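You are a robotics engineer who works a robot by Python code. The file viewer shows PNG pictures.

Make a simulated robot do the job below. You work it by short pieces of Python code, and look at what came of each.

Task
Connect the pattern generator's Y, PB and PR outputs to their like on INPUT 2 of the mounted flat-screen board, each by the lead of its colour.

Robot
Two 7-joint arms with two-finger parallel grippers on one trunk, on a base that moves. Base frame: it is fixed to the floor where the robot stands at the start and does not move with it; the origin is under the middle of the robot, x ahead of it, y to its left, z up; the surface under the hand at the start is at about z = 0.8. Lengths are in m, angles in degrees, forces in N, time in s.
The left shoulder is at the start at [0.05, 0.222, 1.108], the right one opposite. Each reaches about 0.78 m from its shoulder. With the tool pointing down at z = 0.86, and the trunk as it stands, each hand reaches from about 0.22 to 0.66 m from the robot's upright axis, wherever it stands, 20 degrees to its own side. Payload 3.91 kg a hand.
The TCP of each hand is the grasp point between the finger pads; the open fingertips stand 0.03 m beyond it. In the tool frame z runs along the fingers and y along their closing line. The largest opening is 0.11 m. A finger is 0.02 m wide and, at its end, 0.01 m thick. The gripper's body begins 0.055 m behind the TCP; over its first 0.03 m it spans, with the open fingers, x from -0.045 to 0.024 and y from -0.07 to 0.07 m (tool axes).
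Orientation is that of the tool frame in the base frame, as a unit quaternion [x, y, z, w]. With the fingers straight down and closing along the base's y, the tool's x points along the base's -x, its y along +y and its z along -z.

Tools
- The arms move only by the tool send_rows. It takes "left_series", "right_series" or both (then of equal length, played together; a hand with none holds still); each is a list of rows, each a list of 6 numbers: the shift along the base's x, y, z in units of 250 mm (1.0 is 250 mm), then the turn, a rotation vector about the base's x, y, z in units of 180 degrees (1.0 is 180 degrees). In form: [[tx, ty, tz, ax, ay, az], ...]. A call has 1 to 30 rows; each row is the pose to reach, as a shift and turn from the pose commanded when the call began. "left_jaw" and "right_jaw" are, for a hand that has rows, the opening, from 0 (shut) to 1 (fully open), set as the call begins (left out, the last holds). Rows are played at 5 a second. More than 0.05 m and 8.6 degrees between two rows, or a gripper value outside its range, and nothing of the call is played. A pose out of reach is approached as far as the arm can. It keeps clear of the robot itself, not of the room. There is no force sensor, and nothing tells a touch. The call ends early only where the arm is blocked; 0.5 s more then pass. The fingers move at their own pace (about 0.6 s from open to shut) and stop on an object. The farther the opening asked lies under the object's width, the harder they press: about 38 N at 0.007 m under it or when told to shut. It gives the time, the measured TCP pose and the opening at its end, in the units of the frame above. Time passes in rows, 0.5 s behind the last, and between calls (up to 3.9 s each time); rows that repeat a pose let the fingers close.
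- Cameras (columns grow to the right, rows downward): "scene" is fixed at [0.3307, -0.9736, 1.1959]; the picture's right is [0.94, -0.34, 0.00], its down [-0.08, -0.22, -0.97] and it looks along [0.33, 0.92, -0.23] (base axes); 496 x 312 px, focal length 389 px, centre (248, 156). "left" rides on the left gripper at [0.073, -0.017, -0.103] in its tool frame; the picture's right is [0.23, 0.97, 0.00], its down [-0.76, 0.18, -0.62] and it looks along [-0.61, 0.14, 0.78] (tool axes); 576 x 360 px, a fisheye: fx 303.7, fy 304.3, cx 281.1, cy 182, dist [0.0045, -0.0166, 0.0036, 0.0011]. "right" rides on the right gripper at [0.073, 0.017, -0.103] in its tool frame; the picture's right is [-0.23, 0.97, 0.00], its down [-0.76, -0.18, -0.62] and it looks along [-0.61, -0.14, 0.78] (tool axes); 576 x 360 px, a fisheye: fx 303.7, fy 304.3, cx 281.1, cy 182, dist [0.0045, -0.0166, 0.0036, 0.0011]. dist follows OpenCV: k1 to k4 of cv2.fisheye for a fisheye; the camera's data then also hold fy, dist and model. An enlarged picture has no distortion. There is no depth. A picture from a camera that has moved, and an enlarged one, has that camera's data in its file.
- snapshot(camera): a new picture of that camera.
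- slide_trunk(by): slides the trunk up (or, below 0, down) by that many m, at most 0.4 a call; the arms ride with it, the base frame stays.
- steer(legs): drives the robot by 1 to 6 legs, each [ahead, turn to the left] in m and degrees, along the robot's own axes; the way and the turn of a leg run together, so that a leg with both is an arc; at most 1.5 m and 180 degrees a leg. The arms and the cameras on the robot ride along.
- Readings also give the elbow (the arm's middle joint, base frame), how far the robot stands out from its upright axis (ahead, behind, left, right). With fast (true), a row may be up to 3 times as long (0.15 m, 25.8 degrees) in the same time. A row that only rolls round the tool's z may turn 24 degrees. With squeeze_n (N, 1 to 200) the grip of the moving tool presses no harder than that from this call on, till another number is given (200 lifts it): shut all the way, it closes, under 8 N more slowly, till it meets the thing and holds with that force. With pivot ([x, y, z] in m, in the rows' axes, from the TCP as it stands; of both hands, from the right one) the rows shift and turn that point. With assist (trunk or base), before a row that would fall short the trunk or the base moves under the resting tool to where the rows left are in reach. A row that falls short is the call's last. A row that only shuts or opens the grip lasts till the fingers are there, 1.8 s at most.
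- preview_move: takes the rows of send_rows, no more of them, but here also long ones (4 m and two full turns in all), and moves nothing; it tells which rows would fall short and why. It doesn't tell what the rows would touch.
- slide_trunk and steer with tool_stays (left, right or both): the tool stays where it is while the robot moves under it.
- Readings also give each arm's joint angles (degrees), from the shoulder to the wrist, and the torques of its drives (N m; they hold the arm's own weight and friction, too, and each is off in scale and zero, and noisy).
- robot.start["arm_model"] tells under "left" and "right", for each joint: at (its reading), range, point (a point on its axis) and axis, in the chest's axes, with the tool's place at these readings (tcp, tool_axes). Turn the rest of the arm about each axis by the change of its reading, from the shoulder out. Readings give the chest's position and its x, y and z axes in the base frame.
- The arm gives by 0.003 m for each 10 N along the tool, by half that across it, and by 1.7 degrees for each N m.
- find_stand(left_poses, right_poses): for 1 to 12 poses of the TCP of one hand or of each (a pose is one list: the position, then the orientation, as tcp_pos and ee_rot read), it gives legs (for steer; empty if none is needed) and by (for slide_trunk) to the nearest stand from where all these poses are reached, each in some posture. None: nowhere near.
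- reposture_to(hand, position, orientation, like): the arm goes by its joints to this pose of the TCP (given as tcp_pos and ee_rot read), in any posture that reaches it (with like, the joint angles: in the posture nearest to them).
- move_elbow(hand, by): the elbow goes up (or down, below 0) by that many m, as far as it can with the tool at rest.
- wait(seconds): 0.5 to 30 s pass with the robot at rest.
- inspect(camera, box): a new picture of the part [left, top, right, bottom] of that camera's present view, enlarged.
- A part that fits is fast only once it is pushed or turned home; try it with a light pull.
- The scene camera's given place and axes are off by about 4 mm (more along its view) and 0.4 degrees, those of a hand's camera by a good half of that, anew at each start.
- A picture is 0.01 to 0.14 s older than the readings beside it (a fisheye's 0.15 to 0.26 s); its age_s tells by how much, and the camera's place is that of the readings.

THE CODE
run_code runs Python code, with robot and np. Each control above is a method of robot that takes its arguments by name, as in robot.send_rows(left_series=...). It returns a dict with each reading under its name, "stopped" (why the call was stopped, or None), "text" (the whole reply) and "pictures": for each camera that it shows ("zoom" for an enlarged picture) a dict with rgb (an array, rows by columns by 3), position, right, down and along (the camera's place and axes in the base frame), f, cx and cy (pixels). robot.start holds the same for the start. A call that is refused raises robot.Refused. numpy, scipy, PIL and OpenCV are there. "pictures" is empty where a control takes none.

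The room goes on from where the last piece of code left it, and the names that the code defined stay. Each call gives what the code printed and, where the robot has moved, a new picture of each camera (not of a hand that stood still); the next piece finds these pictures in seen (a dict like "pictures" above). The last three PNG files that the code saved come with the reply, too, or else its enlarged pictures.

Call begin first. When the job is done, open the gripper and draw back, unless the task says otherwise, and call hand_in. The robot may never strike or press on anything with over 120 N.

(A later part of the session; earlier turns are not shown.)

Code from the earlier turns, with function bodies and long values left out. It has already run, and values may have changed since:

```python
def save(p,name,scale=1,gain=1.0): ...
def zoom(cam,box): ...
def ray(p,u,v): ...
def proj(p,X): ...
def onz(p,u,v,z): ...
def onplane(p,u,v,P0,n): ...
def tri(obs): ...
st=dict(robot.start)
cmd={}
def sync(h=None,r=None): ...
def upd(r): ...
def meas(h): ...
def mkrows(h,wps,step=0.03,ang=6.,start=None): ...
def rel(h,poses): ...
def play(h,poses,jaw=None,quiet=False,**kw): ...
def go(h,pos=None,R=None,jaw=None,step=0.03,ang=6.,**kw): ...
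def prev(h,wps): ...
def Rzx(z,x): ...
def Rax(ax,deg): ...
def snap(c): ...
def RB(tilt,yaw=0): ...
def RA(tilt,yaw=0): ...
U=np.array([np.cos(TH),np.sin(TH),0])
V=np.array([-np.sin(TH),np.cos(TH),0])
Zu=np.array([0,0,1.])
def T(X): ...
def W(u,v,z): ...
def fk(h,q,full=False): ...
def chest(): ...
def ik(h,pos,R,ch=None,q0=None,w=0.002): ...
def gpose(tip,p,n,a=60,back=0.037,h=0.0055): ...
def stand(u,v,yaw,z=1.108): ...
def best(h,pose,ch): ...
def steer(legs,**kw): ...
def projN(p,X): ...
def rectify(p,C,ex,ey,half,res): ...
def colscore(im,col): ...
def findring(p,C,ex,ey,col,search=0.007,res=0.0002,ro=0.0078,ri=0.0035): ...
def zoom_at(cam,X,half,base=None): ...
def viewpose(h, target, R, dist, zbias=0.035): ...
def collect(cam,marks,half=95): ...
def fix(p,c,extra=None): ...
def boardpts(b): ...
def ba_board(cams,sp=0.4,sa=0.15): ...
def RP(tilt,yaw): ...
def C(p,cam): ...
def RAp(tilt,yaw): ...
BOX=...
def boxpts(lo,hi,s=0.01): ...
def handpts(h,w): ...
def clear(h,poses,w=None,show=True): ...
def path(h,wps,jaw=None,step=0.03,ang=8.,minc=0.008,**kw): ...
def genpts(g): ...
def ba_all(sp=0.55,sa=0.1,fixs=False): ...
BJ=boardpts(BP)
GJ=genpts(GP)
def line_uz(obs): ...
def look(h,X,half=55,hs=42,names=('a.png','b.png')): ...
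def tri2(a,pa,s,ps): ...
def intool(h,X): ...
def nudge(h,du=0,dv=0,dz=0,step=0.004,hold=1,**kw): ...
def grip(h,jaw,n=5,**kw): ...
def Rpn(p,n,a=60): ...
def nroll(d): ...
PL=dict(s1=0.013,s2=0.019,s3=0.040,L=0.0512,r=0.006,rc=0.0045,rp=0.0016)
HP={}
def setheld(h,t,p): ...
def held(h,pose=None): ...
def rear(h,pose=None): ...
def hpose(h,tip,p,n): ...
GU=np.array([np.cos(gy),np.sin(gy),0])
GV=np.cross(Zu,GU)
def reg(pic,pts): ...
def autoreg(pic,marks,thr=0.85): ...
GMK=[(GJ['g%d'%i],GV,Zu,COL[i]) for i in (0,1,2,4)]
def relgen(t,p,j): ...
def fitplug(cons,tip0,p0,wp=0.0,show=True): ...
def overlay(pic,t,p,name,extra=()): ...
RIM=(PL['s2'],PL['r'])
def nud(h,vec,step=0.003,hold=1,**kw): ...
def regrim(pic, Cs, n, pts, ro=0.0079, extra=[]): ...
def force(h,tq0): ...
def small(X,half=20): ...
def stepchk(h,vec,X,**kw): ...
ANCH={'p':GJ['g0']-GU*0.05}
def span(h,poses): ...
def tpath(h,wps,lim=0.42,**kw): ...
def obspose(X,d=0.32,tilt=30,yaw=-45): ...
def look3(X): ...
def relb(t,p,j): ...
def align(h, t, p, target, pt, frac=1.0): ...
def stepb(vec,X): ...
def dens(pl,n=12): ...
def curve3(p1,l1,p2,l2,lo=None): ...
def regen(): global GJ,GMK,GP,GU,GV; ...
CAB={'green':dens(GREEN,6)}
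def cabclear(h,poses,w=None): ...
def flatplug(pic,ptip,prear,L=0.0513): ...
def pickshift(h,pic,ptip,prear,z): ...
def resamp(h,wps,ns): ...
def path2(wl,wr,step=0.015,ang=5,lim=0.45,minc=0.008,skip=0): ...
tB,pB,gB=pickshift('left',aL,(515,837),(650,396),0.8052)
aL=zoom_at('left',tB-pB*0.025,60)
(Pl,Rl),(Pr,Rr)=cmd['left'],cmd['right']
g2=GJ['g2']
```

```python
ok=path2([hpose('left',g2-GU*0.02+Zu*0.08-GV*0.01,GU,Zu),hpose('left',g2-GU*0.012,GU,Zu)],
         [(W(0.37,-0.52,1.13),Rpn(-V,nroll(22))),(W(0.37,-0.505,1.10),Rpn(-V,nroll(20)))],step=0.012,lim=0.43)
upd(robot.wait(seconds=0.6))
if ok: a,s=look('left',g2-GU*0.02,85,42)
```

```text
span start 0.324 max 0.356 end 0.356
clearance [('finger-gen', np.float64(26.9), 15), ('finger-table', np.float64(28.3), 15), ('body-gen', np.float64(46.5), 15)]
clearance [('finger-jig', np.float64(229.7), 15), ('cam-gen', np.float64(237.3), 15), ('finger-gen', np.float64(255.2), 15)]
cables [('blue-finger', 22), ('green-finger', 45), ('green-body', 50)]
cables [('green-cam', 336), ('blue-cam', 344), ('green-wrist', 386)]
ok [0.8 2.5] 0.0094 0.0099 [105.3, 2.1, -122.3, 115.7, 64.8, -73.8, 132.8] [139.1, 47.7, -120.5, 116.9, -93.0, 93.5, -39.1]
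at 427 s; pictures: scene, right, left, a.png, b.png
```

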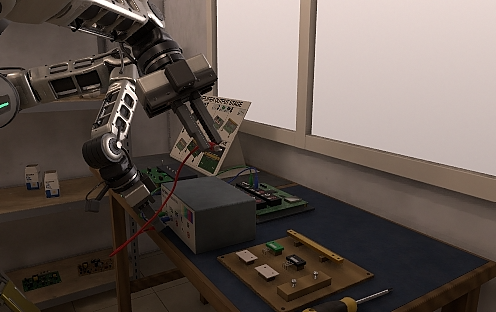

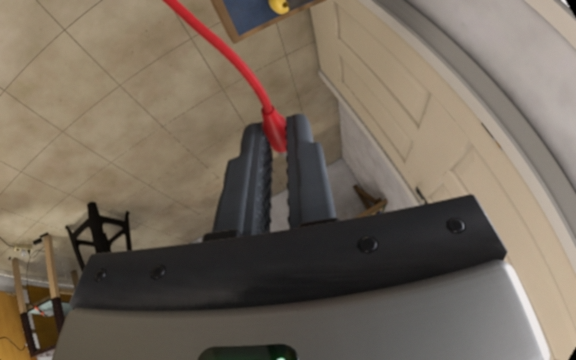

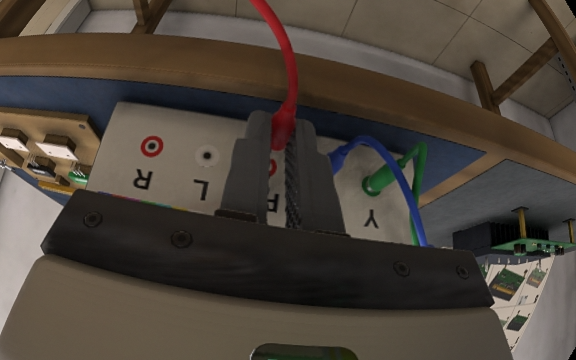

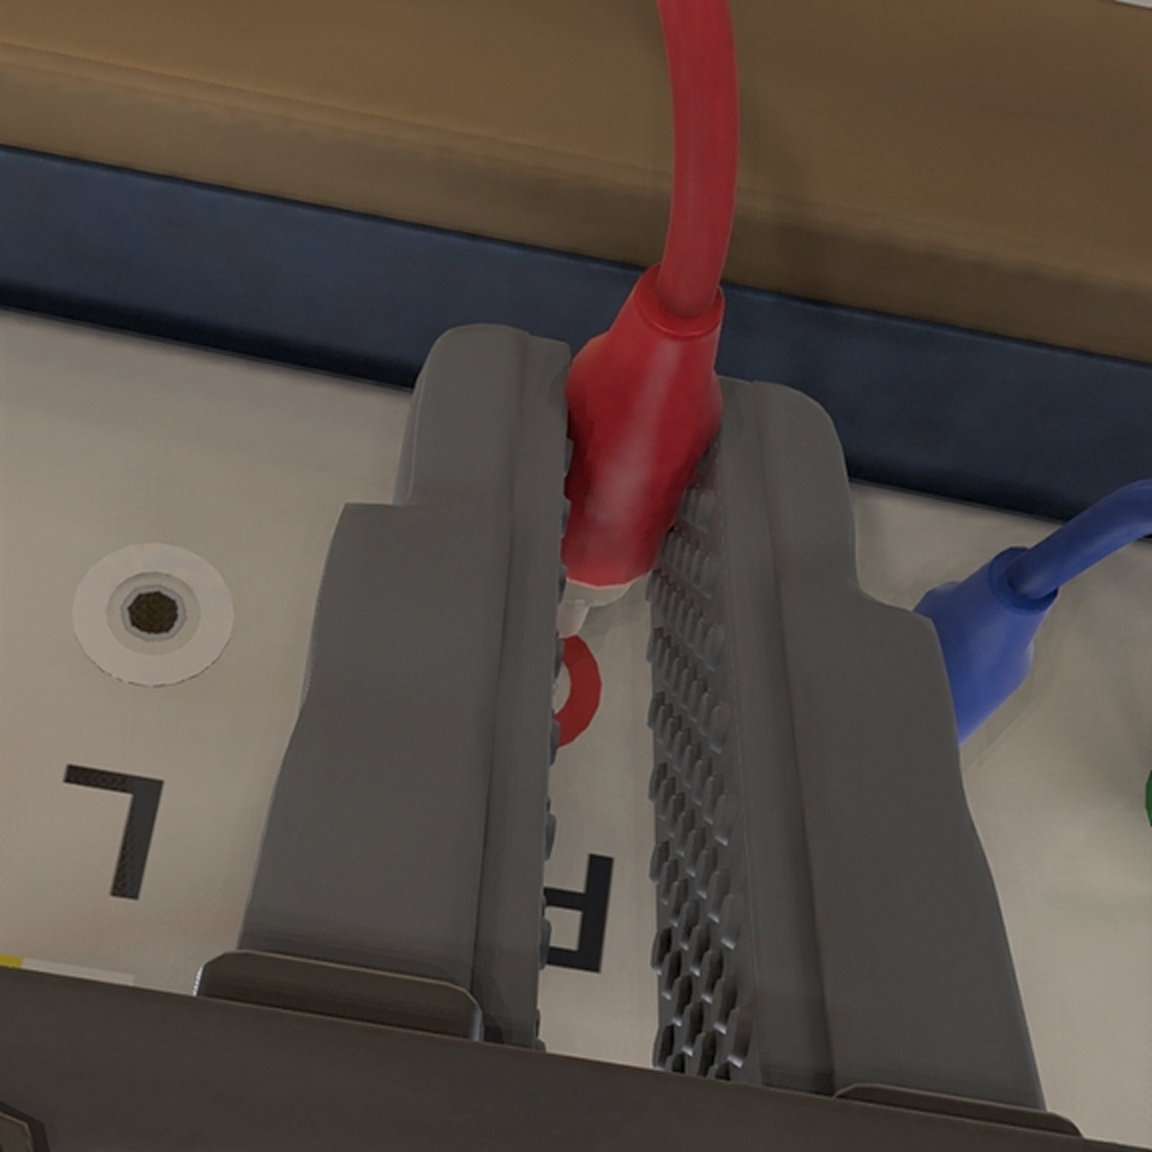

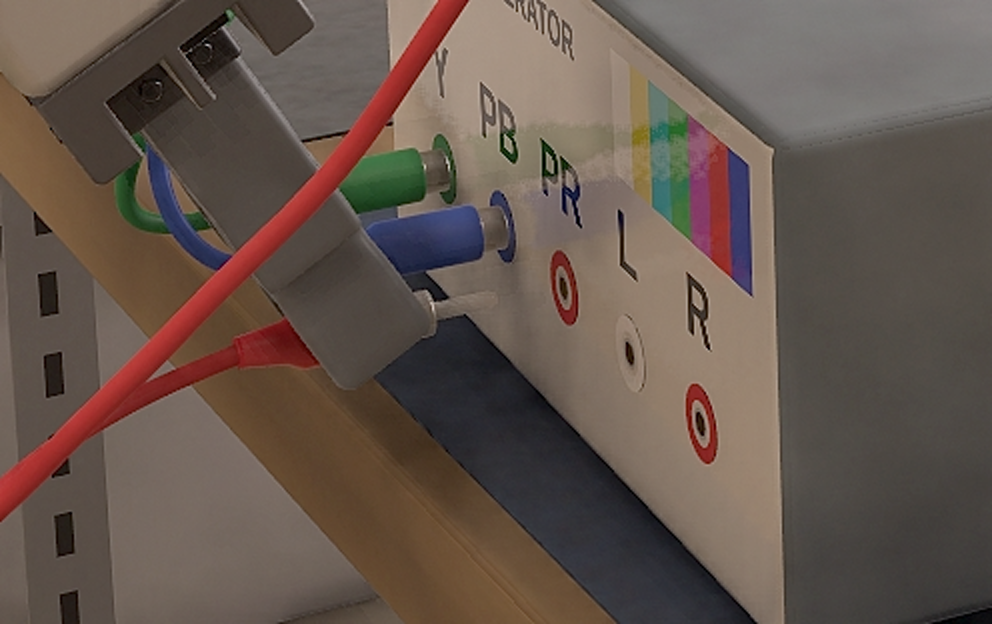

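```python
g3=GJ['g3']
ar=regrim(a,None,GU,[(g2,601,688),(g2,558,746),(g2,590,722),(g2,583,643)],ro=0.0074,extra=[(g3,153,612)]); sr=reg(s,autoreg(s,GMK[2:]))
t0,p0=held('left'); relgen(t0,p0,'g2')
t,p=fitplug([(ar,'pt',PL['L'],680,302),(ar,'rim',RIM,568,579),(ar,'rim',RIM,605,586),(ar,'rim',RIM,645,572),(ar,'sil',0.0016,585,612),(sr,'pt',0,497,298),(sr,'sil',0,430,312),(sr,'pt',PL['L'],241,352)],t0,p0)
relgen(t,p,'g2')
align('left',t,p,g2-GU*0.003,GU,frac=0.7)
a,s=look('left',g2-GU*0.012,85,42)
```

```text
regrim [-0.26  1.16 -0.09  7.21] [ 0.6 -0.3  0.4 -1.1 -0.   0.7]
reg shift [0.01 0.02 0.02] resid [ 0.  0. -0. -0.]
tip rel jack: in -12.81  left 0.32  up 0.08 | yaw-left 0.00 pitch-up 0.25
resid px [-0.2 -0.9 -0.7 -2.2 -1.3 -0.   0.   3.2 -2.4 -1.4  0.5]
tip rel jack: in -13.32  left 1.20  up -0.40 | yaw-left 0.52 pitch-up -0.80
left tip in tool [-0.0231  0.0001  0.0417] dir [-0.8562  0.012   0.5165] a=58.9 yaw=0.7
left at [ 0.4217 -0.135   0.858 ] err mm [-1.2 -0.3 -0.8] deg 0.2 grip 0.0094 q [105.4, 2.9, -122.6, 114.5, 64.1, -72.8, 131.0]
at 428 s; pictures: scene, left, a.png, b.png
```

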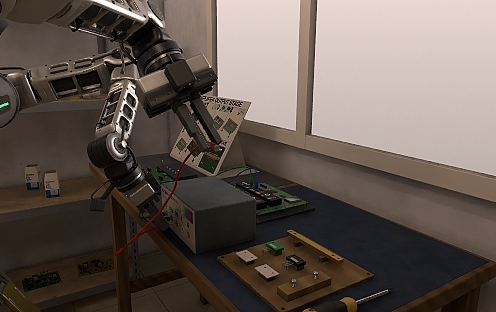

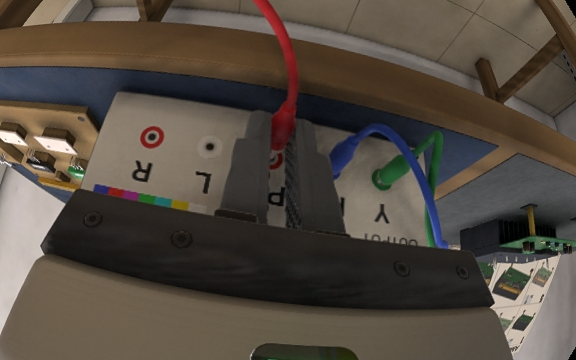

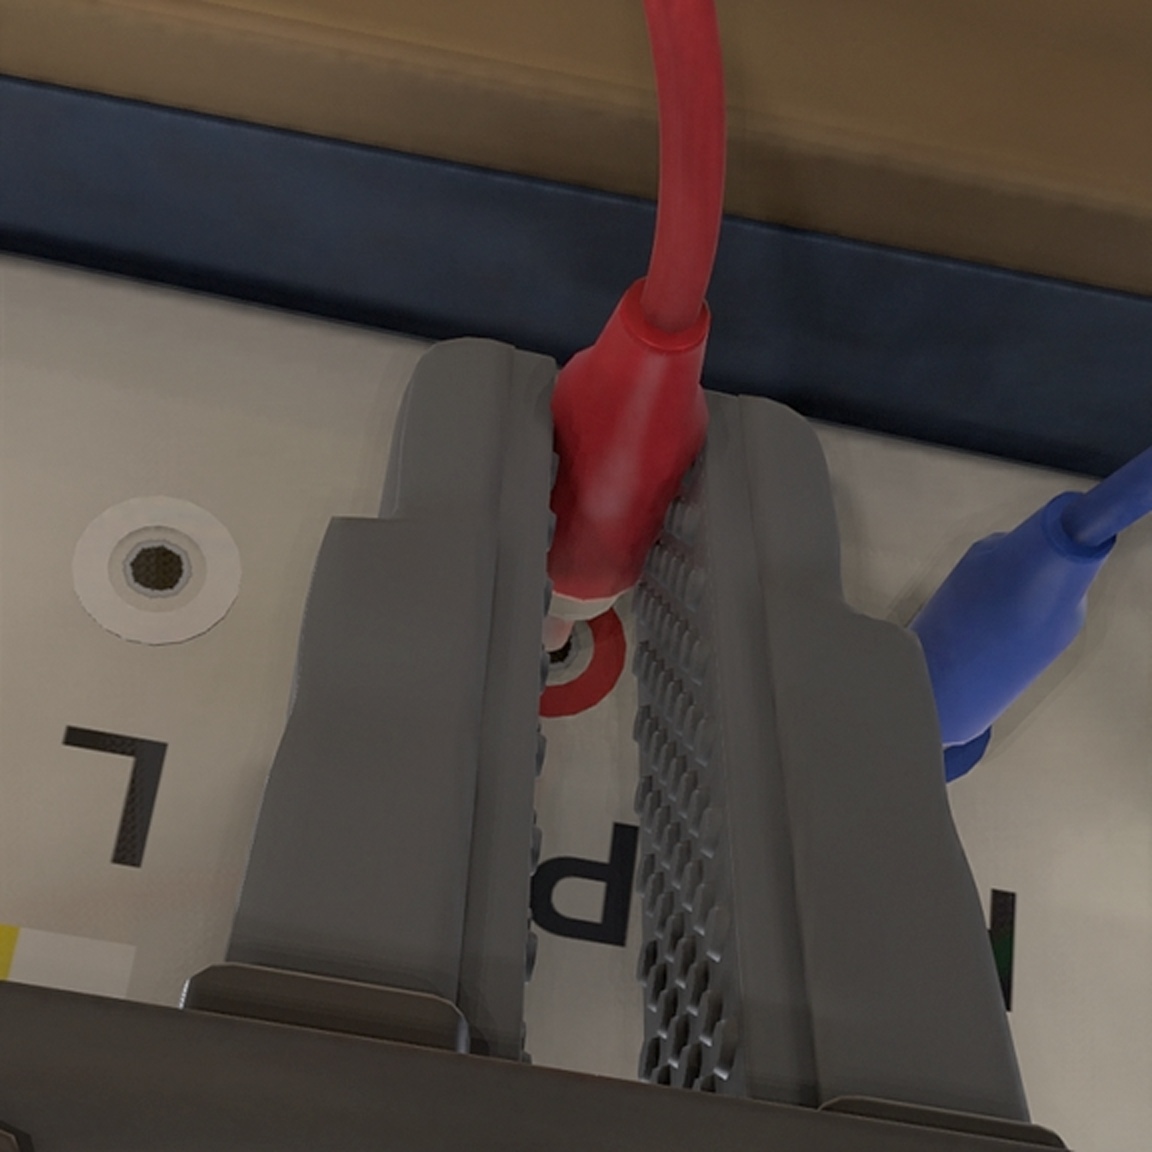

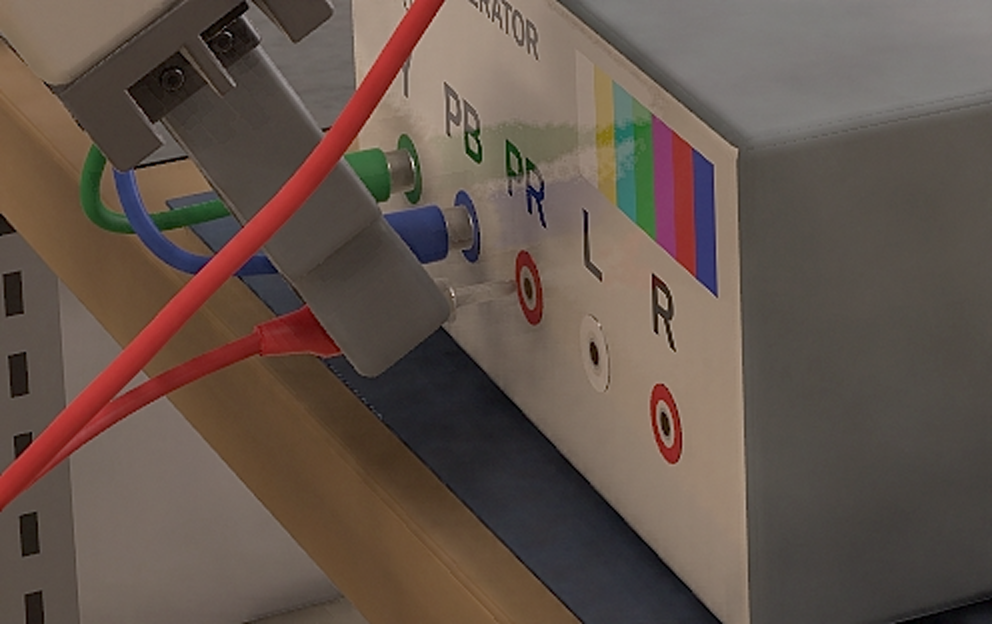

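```python
import inspect as _i
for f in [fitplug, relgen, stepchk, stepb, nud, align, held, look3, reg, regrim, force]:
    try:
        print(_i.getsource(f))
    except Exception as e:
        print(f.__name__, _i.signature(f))
print(RIM, PL)
g2=GJ['g2']; g3=GJ['g3']
ar=reg(a,[(g2,546,644),(g3,157,569)]); sr=reg(s,autoreg(s,GMK[3:]))
t,p=fitplug([(ar,'pt',PL['L'],666,316),(ar,'rim',RIM,554,593),(ar,'rim',RIM,591,600),(ar,'rim',RIM,631,586),(ar,'sil',0.0016,571,626),(sr,'pt',0,518,286),(sr,'pt',PL['L'],262,341)],*held('left'))
relgen(t,p,'g2')
```

```text
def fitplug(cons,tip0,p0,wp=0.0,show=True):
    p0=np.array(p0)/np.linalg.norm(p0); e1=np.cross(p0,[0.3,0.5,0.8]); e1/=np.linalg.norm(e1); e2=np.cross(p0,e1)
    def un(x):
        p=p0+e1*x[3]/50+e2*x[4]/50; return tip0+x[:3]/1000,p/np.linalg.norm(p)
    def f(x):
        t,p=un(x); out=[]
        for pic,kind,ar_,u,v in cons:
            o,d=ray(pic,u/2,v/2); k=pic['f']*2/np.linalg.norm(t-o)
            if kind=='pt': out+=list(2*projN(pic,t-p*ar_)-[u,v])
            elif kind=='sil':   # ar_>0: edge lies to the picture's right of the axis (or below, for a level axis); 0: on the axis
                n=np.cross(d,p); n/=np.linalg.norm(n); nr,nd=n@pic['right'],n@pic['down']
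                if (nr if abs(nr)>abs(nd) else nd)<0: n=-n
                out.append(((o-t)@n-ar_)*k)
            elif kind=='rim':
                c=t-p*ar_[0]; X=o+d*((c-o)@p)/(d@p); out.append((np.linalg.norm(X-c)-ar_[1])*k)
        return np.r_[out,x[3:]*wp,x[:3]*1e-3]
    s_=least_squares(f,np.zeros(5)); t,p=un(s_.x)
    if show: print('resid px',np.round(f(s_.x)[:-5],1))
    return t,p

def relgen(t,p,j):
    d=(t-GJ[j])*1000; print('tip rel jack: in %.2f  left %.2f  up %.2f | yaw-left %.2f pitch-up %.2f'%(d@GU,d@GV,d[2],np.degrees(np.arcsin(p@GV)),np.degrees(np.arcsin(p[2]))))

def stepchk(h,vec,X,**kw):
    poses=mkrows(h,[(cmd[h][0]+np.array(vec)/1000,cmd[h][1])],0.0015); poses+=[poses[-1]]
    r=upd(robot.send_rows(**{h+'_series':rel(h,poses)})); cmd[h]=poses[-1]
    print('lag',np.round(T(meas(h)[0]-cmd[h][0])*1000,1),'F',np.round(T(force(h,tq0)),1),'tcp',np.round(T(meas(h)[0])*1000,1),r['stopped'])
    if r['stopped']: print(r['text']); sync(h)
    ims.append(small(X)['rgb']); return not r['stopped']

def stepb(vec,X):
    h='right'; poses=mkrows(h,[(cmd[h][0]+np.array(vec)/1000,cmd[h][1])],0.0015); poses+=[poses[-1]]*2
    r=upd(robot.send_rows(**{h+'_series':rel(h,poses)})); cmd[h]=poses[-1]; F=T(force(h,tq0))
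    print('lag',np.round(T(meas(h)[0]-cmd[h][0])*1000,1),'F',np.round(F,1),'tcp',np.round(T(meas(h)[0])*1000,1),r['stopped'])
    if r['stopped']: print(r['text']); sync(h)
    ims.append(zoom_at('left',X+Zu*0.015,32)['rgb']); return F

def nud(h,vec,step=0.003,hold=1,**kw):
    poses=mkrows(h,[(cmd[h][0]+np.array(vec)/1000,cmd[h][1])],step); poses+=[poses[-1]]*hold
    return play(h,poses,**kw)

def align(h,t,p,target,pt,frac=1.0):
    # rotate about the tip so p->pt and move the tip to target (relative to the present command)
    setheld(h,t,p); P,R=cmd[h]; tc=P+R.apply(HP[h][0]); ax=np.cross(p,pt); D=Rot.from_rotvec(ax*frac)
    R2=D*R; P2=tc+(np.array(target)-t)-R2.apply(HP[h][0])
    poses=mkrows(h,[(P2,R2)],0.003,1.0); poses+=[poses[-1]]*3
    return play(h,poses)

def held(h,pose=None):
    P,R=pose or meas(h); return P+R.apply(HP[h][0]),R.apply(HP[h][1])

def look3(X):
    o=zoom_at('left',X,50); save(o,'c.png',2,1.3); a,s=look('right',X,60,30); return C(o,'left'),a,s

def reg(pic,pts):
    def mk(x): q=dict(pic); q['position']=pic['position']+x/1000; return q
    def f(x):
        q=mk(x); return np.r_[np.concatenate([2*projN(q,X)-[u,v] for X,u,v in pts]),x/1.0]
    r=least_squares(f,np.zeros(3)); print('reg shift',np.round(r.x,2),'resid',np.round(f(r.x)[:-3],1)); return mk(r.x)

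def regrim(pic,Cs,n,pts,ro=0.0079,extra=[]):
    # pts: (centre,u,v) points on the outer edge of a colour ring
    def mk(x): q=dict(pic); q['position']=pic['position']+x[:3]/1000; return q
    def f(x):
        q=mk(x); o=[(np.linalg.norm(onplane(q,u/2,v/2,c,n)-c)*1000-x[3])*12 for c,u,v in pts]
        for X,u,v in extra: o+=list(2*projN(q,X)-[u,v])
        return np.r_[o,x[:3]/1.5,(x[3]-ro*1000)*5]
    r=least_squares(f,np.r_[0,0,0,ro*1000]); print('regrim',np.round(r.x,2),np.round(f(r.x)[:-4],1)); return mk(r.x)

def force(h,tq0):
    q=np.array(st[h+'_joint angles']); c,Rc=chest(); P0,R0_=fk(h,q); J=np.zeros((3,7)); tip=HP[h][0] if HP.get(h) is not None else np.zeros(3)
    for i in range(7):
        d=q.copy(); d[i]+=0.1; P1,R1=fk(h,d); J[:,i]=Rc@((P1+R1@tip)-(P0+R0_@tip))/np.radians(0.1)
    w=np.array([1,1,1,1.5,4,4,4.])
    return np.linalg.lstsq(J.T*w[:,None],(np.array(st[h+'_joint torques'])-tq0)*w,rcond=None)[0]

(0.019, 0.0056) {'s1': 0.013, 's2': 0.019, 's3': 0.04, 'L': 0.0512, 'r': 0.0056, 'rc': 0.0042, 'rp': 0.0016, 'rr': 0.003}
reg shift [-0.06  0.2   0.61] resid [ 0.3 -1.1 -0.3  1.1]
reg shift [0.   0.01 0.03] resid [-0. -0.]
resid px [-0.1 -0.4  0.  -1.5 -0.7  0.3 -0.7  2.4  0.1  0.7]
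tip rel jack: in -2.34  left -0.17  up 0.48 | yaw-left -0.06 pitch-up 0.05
at 428 s; pictures: none, as the robot has not moved
```

```python
nud('left',GV*0.15-Zu*0.4,hold=2)
tq0=np.array(st['left_joint torques']); ims=[]
for dd in [5,4,4,4]:
    ok=stepchk('left',GU*dd,g2-GU*0.015)
    if not ok: break
from PIL import Image
def strip(ims,name='m.png',cols=2):
    h,w=ims[0].shape[:2]; rows=(len(ims)+cols-1)//cols
    M=np.zeros((rows*h,cols*w,3),np.uint8)
    for i,im in enumerate(ims): M[(i//cols)*h:(i//cols)*h+im.shape[0],(i%cols)*w:(i%cols)*w+im.shape[1]]=im
    Image.fromarray(M).save(name)
strip(ims)
```

```text
left at [ 0.4222 -0.1347  0.8582] err mm [-0.7 -0.1 -0.2] deg 0.2 grip 0.0094 q [105.2, 2.9, -122.7, 114.5, 63.9, -72.8, 131.1]
lag [ 0.6  0.4 -0.5] F [0.9 0.1 0. ] tcp [ 391.3 -219.2  857.9] None
lag [-2.1  1.  -0.4] F [3.2 1.1 1. ] tcp [ 392.6 -218.7  858. ] None
lag [-1.6  0.5  0. ] F [ 4.6  0.5 -0.2] tcp [ 397.1 -219.3  858.4] None
lag [-4.2  0.3 -0.1] F [ 9.   0.1 -0.1] tcp [ 398.4 -219.6  858.3] None
at 433 s; pictures: scene, left, m.png
```

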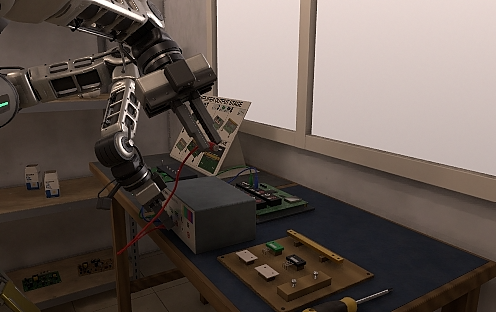

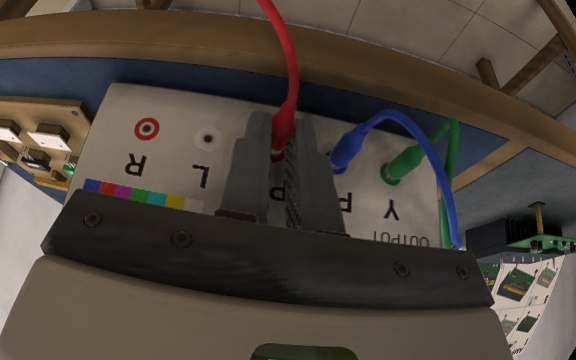

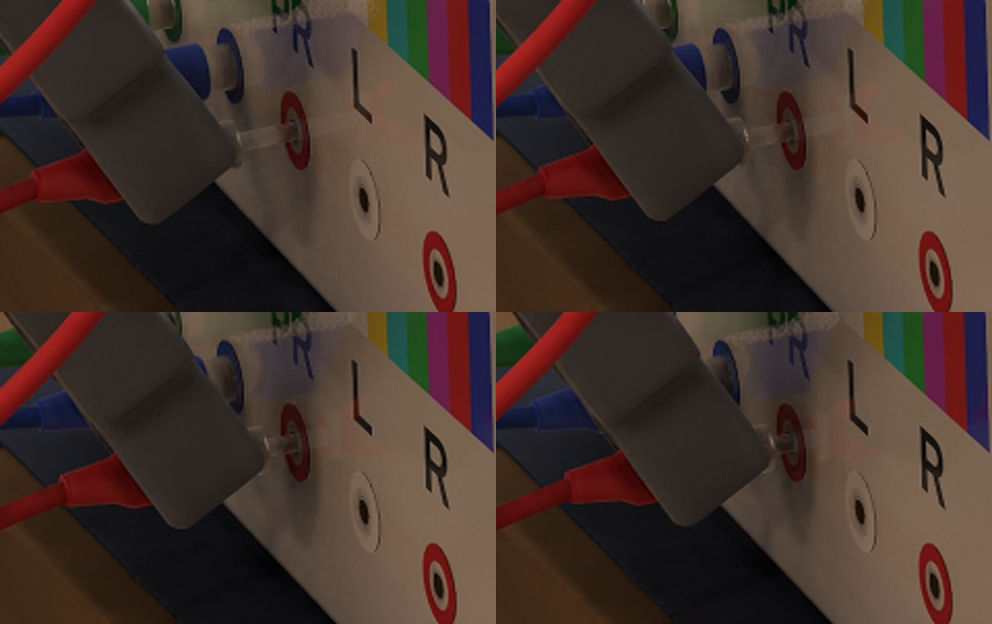

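```python
ims=[]
for dd in [2,2,2]:
    ok=stepchk('left',GU*dd,g2-GU*0.015)
    if not ok or T(force('left',tq0))[0]>14: break
strip(ims)
```

```text
lag [-6.   1.1 -0.1] F [11.6 -0.1 -0.3] tcp [ 398.7 -218.9  858.3] None
lag [-5.1 -0.2 -0.9] F [ 8.9 -0.3 -0.1] tcp [ 401.6 -220.2  857.5] None
lag [-6.8 -0.2 -0.9] F [10.  -0.5  0.5] tcp [ 401.9 -220.3  857.5] None
at 435 s; pictures: scene, left, m.png
```

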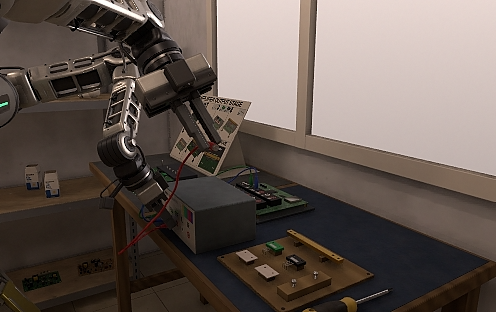

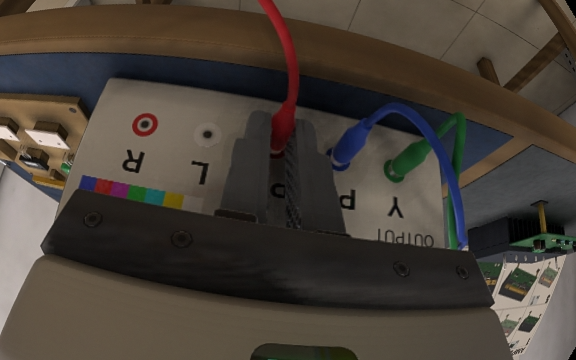

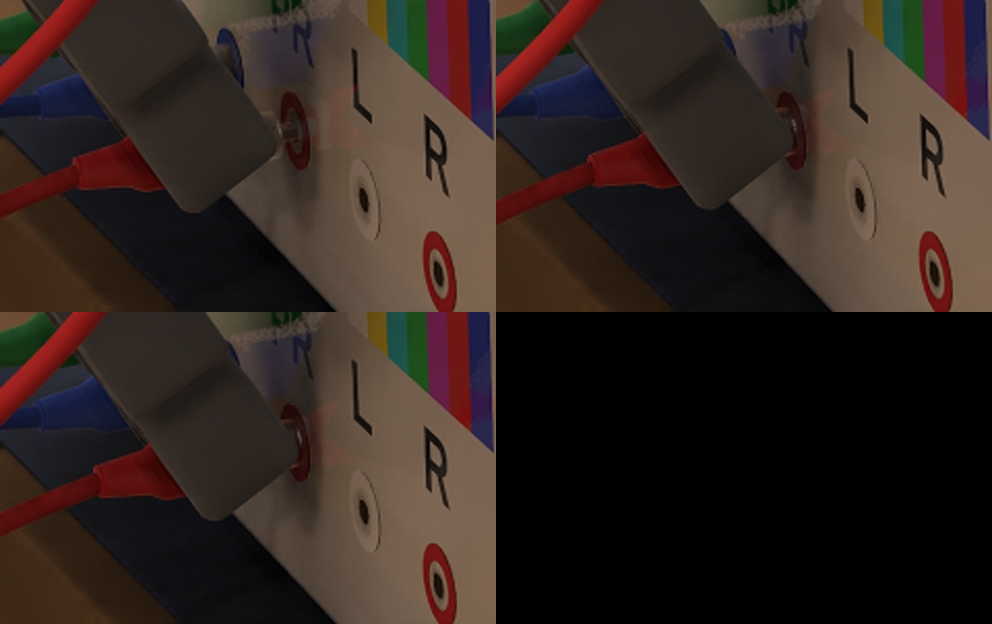

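```python
ims=[]
for dd in [1.2,0.8]:
    ok=stepchk('left',GU*dd,g2-GU*0.015)
    if not ok or T(force('left',tq0))[0]>13.5: break
strip(ims)
```

```text
lag [-8.  -0.1 -0.9] F [12.  -0.1 -2.7] tcp [ 401.9 -220.2  857.5] None
lag [-8.7 -0.1 -0.8] F [13.7 -0.7 -1.9] tcp [ 402.  -220.2  857.6] None
at 436 s; pictures: scene, m.png
```

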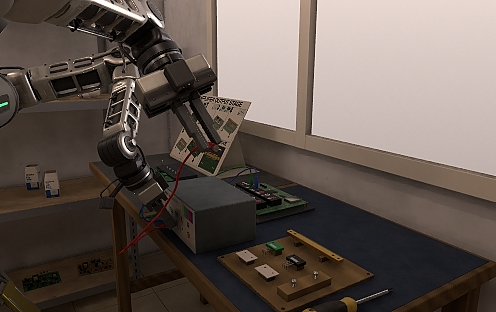

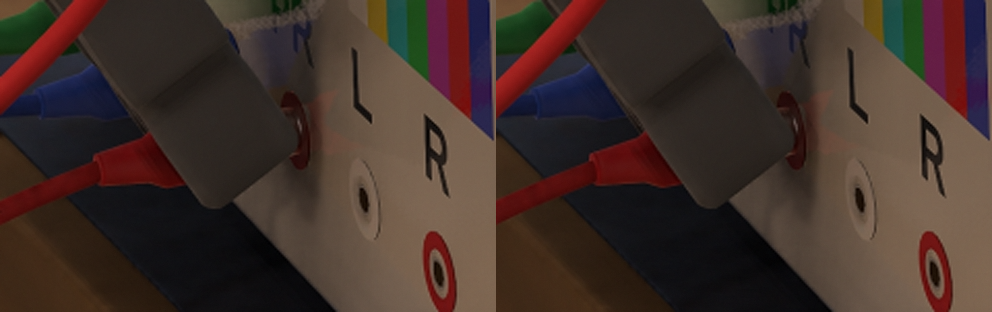

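```python
ims=[]
for dd in [-8.7,-2.5,3.8]:
    ok=stepchk('left',GU*dd,g2-GU*0.015)
strip(ims)
```

```text
lag [-0.3 -0.4 -1.2] F [0.6 0.6 1.6] tcp [ 401.7 -220.3  857.2] None
lag [ 2.1 -0.5 -1.4] F [-3.3  0.9  1. ] tcp [ 401.6 -220.3  857. ] None
lag [-1.7 -0.2 -1.3] F [0.5 2.2 0.7] tcp [ 401.6 -220.1  857.1] None
at 439 s; pictures: scene, m.png
```

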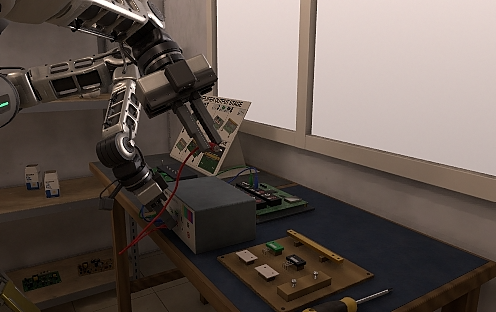

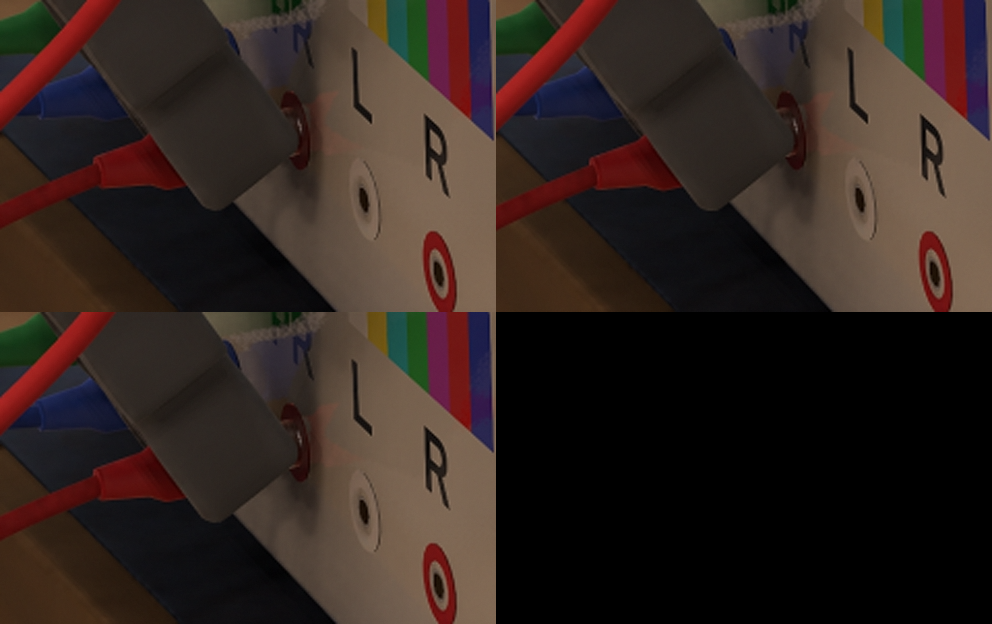

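```python
grip('left',0.17,4)
P,R=cmd['left']; zt=R.apply([0,0,1]); play('left',mkrows('left',[(P-zt*0.02+Zu*0.01,R),(P-zt*0.05+Zu*0.04-GV*0.003,R)],0.008))
HP['left']=None; ANCH['p']=g2-GU*0.05
z1=zoom_at('scene',GJ['g1']-GU*0.015,22); save(z1,'s.png',2,1.4)
z2=zoom_at('left',GJ['g1']-GU*0.015,110); save(z2,'a.png',2,1.3)
print(span())
```

```text
left at [ 0.4384 -0.1292  0.8562] err mm [-1.8  2.1 -2.2] deg 0.2 grip 0.0187 q [105.3, 4.1, -123.6, 112.4, 63.9, -71.0, 128.3]
left at [ 0.4156 -0.137   0.9409] err mm [-0.1  1.8 -0.5] deg 0.2 grip 0.0187 q [115.0, 6.4, -113.4, 118.3, 76.2, -77.1, 125.3]
Traceback (most recent call last):
  File "code113", line 6, in <module>
    print(span())
          ~~~~^^
TypeError: span() missing 2 required positional arguments: 'h' and 'poses'
at 443 s; pictures: scene, left, s.png, a.png
```

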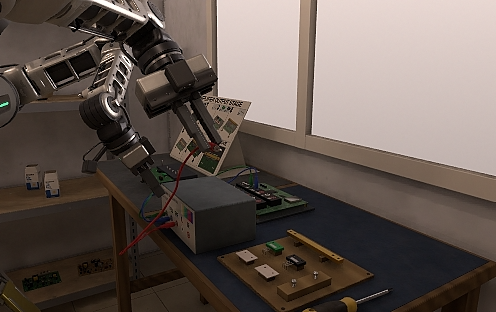

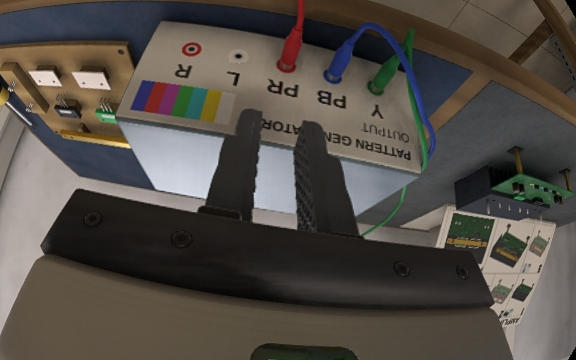

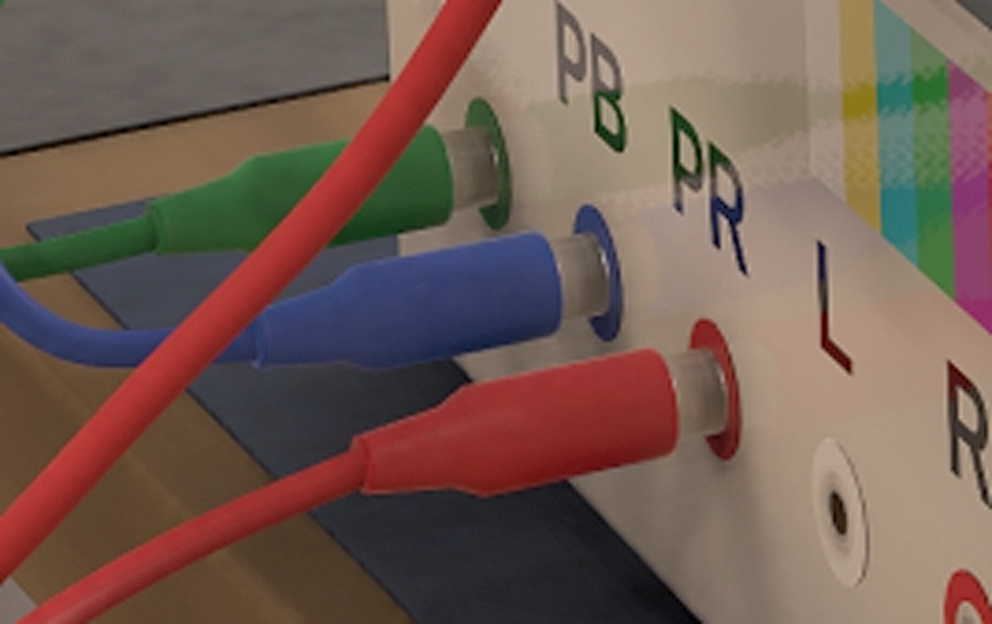

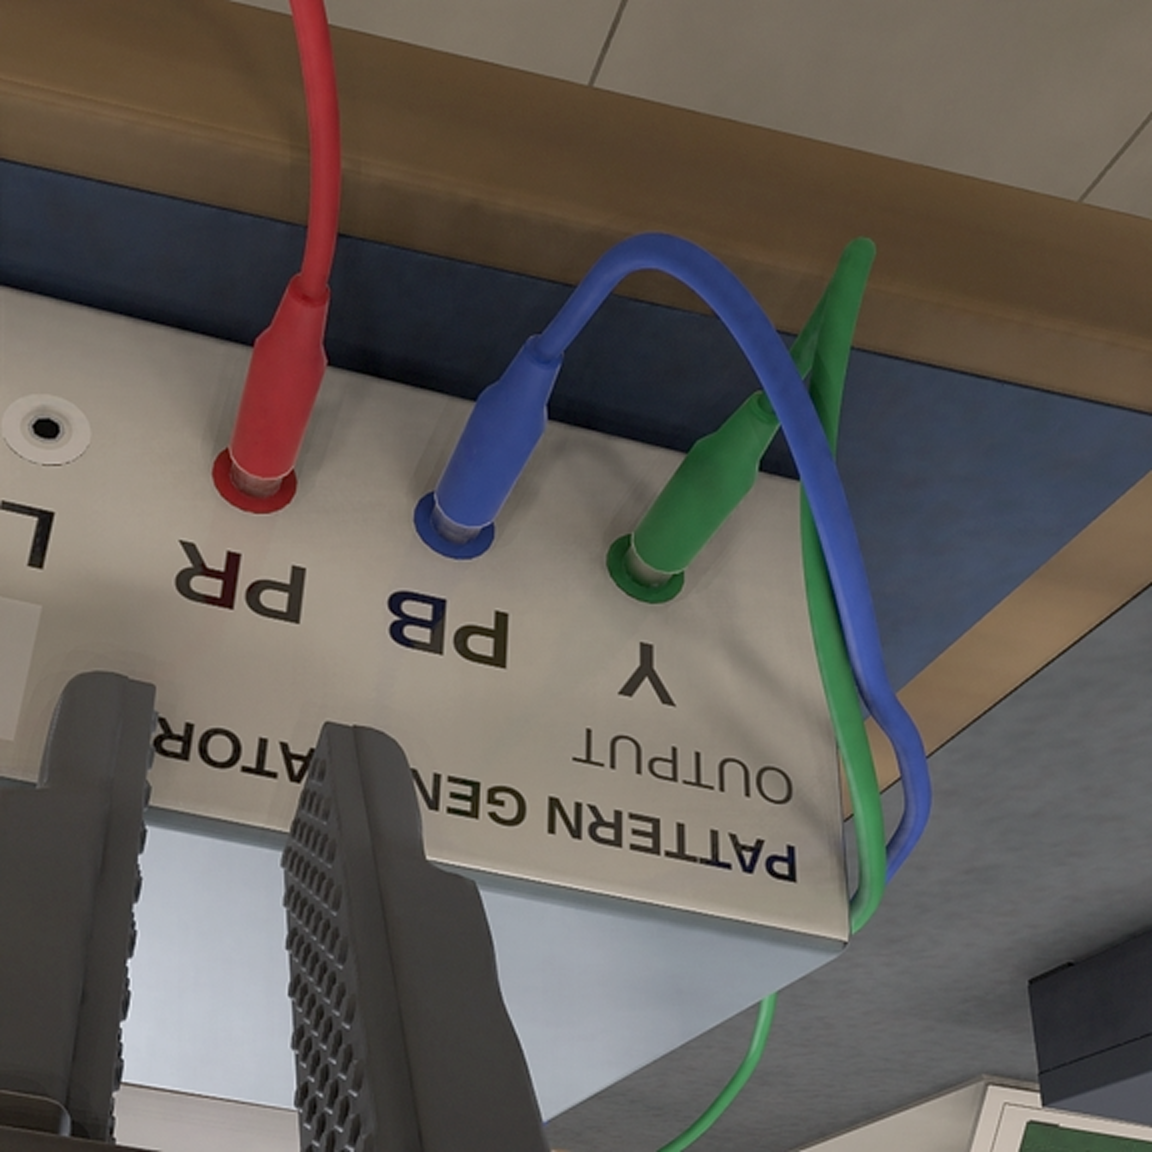

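```python
path('left',[(W(0.37,-0.18,1.02),RAp(15,-20)),(W(0.42,0.0,1.08),RAp(0,-70))])
t_,p_=held('right'); print(T(t_),T(p_), np.linalg.norm(t_-p_*0.05-ANCH['p']))
```

```text
clearance [('finger-gen', np.float64(50.8), 0), ('body-gen', np.float64(133.0), 0), ('finger-table', np.float64(136.6), 0)]
left at [0.4123 0.0864 1.0797] err mm [ 1.5 -0.9 -0.3] deg 0.3 grip 0.0187 q [121.8, 56.7, -97.7, 114.0, 113.8, -99.9, 2.1]
[ 0.3776 -0.5449  1.0759] [-0.001  -1.     -0.0018] 0.36605373246308703
at 446 s; pictures: scene, left
```

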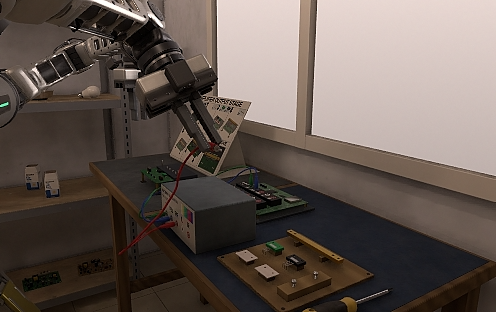

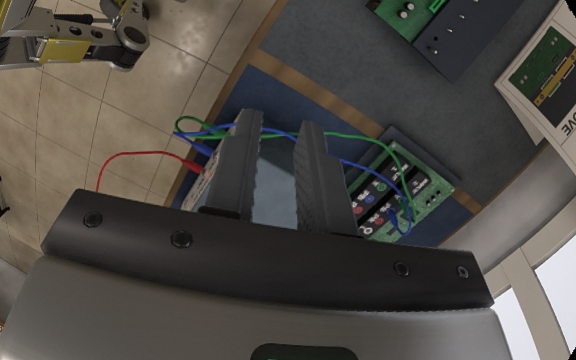

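```python
steer([[0,14]])
print('span',span('right',[cmd['right']]), T(held('right')[0]), T(meas('left')[0]))
ok=tpath('right',[hpose('right',W(0.43,-0.25,1.10),-V-0.6*Zu,Zu-0.6*V),hpose('right',W(0.43,-0.10,1.09),-Zu,-V)],step=0.015,ang=5)
print(ok,T(held('right')[0]))
```

```text
stopped None robot uv [ 0.0093 -0.137 ] yaw rel -0.09999999999999964 chest [ 0.0077 -0.1354  1.1184]
span 0.2989203440615875 [ 0.4653 -0.4451  1.0762] [0.3748 0.0944 1.0796]
max span 0.347
clearance [('finger-gen', np.float64(180.1), 2), ('body-gen', np.float64(217.3), 24), ('finger-jig', np.float64(225.1), 0)]
right at [ 0.4474 -0.0351  1.13  ] err mm [ 0.8 -0.5 -0.9] deg 0.1 grip 0.0099 q [105.1, 41.3, -88.9, 104.0, -43.7, 45.4, -38.0]
True [ 0.4306 -0.1006  1.0891]
at 453 s; pictures: scene, right, left
```

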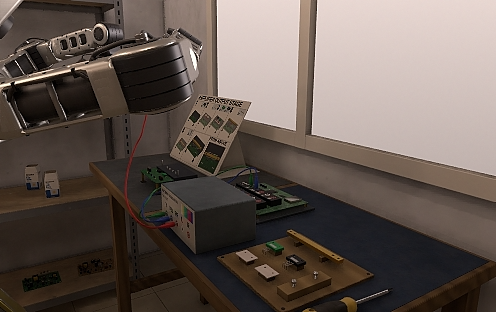

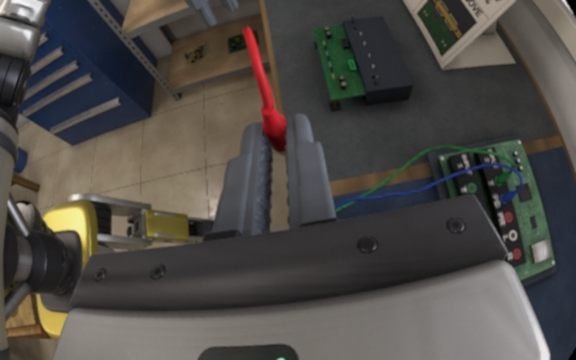

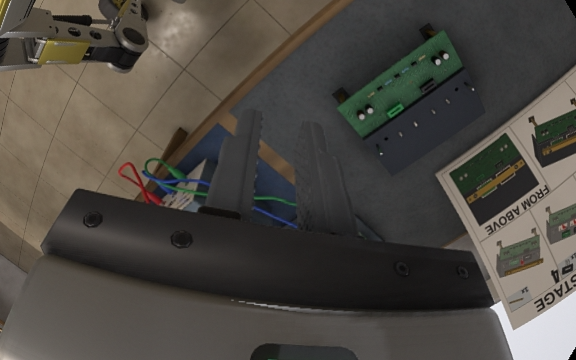

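```python
ok=tpath('right',[hpose('right',W(0.46,-0.13,0.99),-Zu,-V)],step=0.015,ang=5)
z1=zoom_at('scene',W(0.40,-0.16,0.90),70); save(z1,'s.png',2,1.4)
z2=zoom_at('left',W(0.38,-0.16,0.87),60); save(z2,'a.png',1,1.3)
print(st['robot stands out'] if 'robot stands out' in st else [k for k in st])
```

```text
max span 0.322
clearance [('finger-gen', np.float64(105.2), 7), ('body-gen', np.float64(117.2), 7), ('wrist-gen', np.float64(134.6), 7)]
right at [ 0.4823 -0.057   1.0284] err mm [ 0.1  0.7 -2.5] deg 0.2 grip 0.0099 q [92.3, 44.3, -91.7, 100.7, -44.3, 43.6, -53.5]
['stopped', 'text', 'time', 'left_tcp_pos', 'left_ee_rot', 'left_grip_width', 'left_joint angles', 'left_joint torques', 'left_elbow', 'right_tcp_pos', 'right_ee_rot', 'right_grip_width', 'right_joint angles', 'right_joint torques', 'right_elbow', 'trunk travel left (down, up)', 'robot x, y, heading', 'stands out', 'chest position', 'chest axes', 'pictures', 'arm_model', "right joints allow a turn about the tool's z of", "left joints allow a turn about the tool's z of"]
at 455 s; pictures: scene, right, s.png, a.png
```

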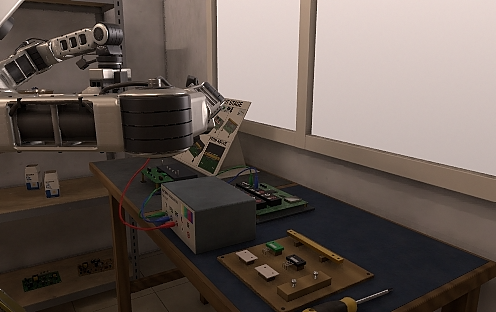

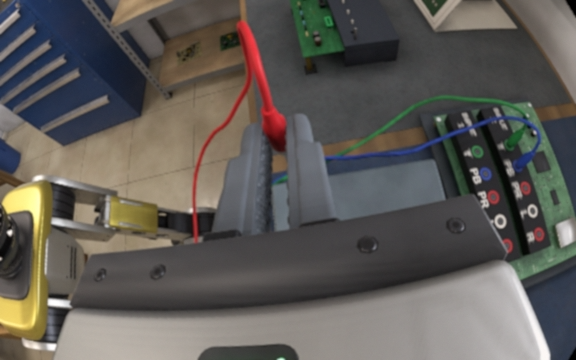

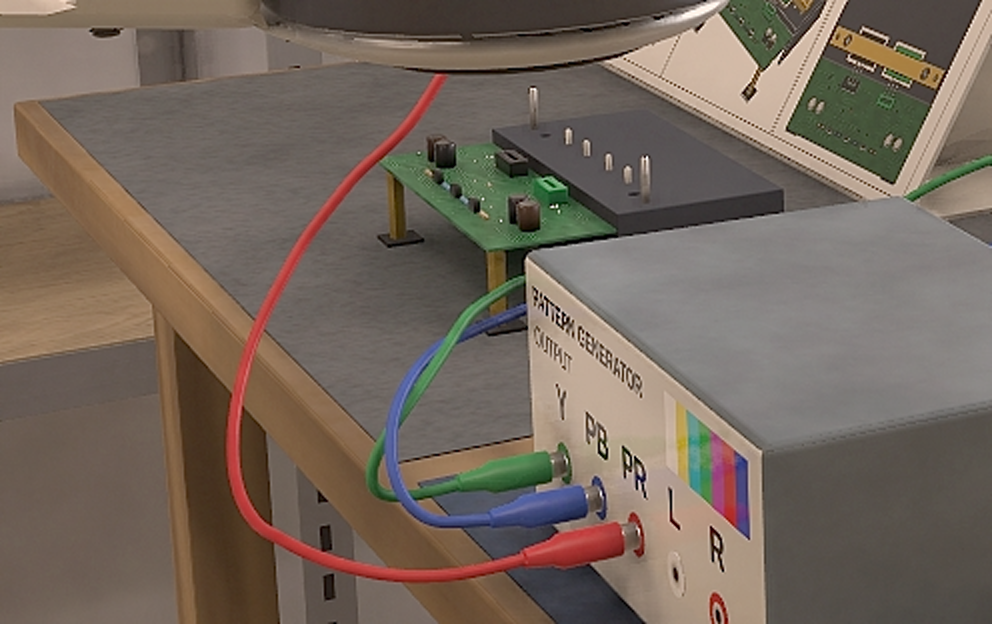

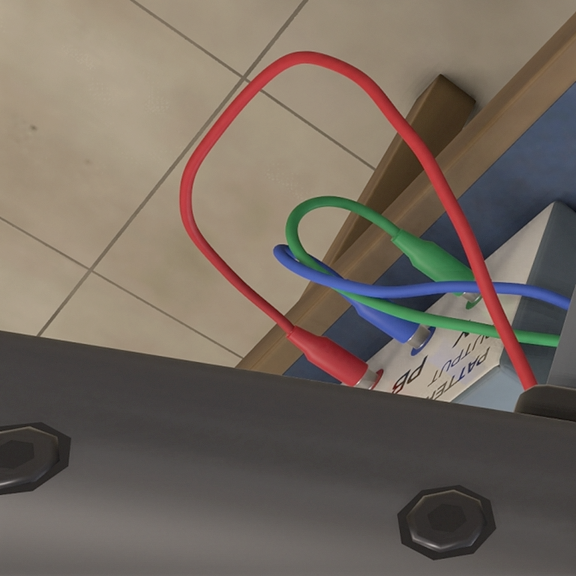

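```python
print(st['stands out'])
P,R=cmd['right']; print('span after',span('right',[(P+U*0.16,R)]))
steer([[0.16,0]])
print('span',span('right',[cmd['right']]), T(held('right')[0]), T(meas('left')[0]))
```

```text
[0.509, 0.293, 0.524, 0.478]
span after 0.339299695001795
stopped None robot uv [ 0.1651 -0.1345] yaw rel 0.1999999999999993 chest [ 0.1669 -0.1346  1.1169]
span 0.3370416012387782 [ 0.6194 -0.1292  0.9866] [0.5339 0.0953 1.0801]
at 456 s; pictures: scene, right, left
```

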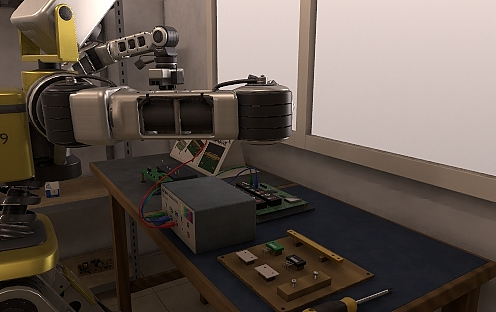

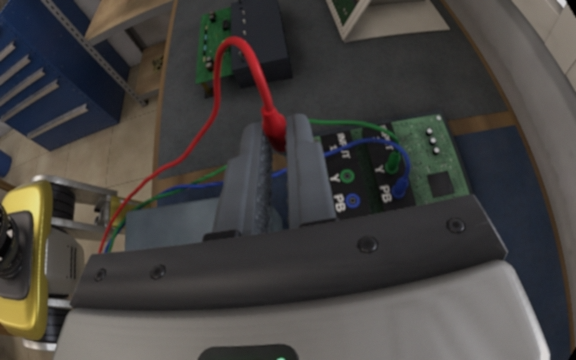

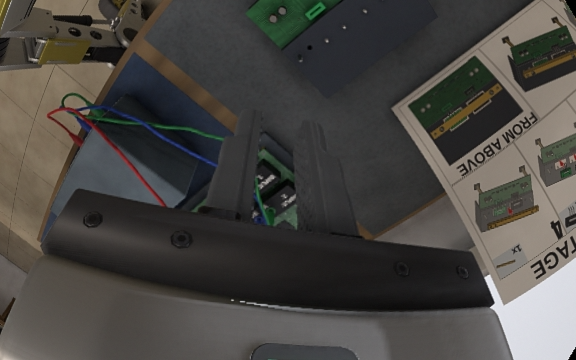

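```python
b2=BJ['b2']; print({k:np.round(T(v),4) for k,v in BJ.items()}); print(BOX.keys(), CAB.keys())
ok=tpath('right',[hpose('right',W(0.68,-0.15,0.96),-Zu,-V),hpose('right',W(0.705,-0.17,0.925),-Zu,-V)],step=0.012,ang=5)
path('left',[obspose(b2+Zu*0.02,yaw=-40)],jaw=0.45,step=0.02)
print(st['right_elbow'])
o=zoom_at('left',b2+Zu*0.04,90); save(o,'c.png',2,1.3)
```

```text
{'b0': array([ 0.7127, -0.0914,  0.8413]), 'b1': array([ 0.7132, -0.1194,  0.8413]), 'b2': array([ 0.7137, -0.1474,  0.8413]), 'b3': array([ 0.7142, -0.1754,  0.8413]), 'b4': array([ 0.7148, -0.2034,  0.8413]), 'b5': array([ 0.6627, -0.0924,  0.8413]), 'b6': array([ 0.6632, -0.1204,  0.8413]), 'b7': array([ 0.6637, -0.1483,  0.8413]), 'b8': array([ 0.6643, -0.1763,  0.8413]), 'b9': array([ 0.6648, -0.2043,  0.8413])}
dict_keys(['table', 'gen', 'board', 'amp', 'wall', 'jig', 'card0', 'card1', 'card2', 'card3', 'card4', 'card5', 'card6', 'card7', 'sink', 'posts']) dict_keys(['green', 'blue'])
max span 0.365
clearance [('body-gen', np.float64(72.0), 9), ('finger-gen', np.float64(100.9), 1), ('finger-board', np.float64(102.2), 9)]
right at [ 0.7303 -0.0451  0.9653] err mm [ 0.2  0.8 -0.6] deg 0.2 grip 0.0099 q [81.5, 37.0, -86.7, 74.3, -40.0, 56.4, -72.8]
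clearance [('finger-gen', np.float64(56.2), 9), ('finger-board', np.float64(119.1), 9), ('body-gen', np.float64(123.3), 9)]
left at [0.5921 0.0602 0.988 ] err mm [ 0.7 -0.2 -0.9] deg 0.2 grip 0.0496 q [107.1, 42.0, -101.6, 122.3, 79.9, -60.6, 45.0]
[0.567, -0.4098, 1.0825]
at 461 s; pictures: scene, right, left, c.png
```

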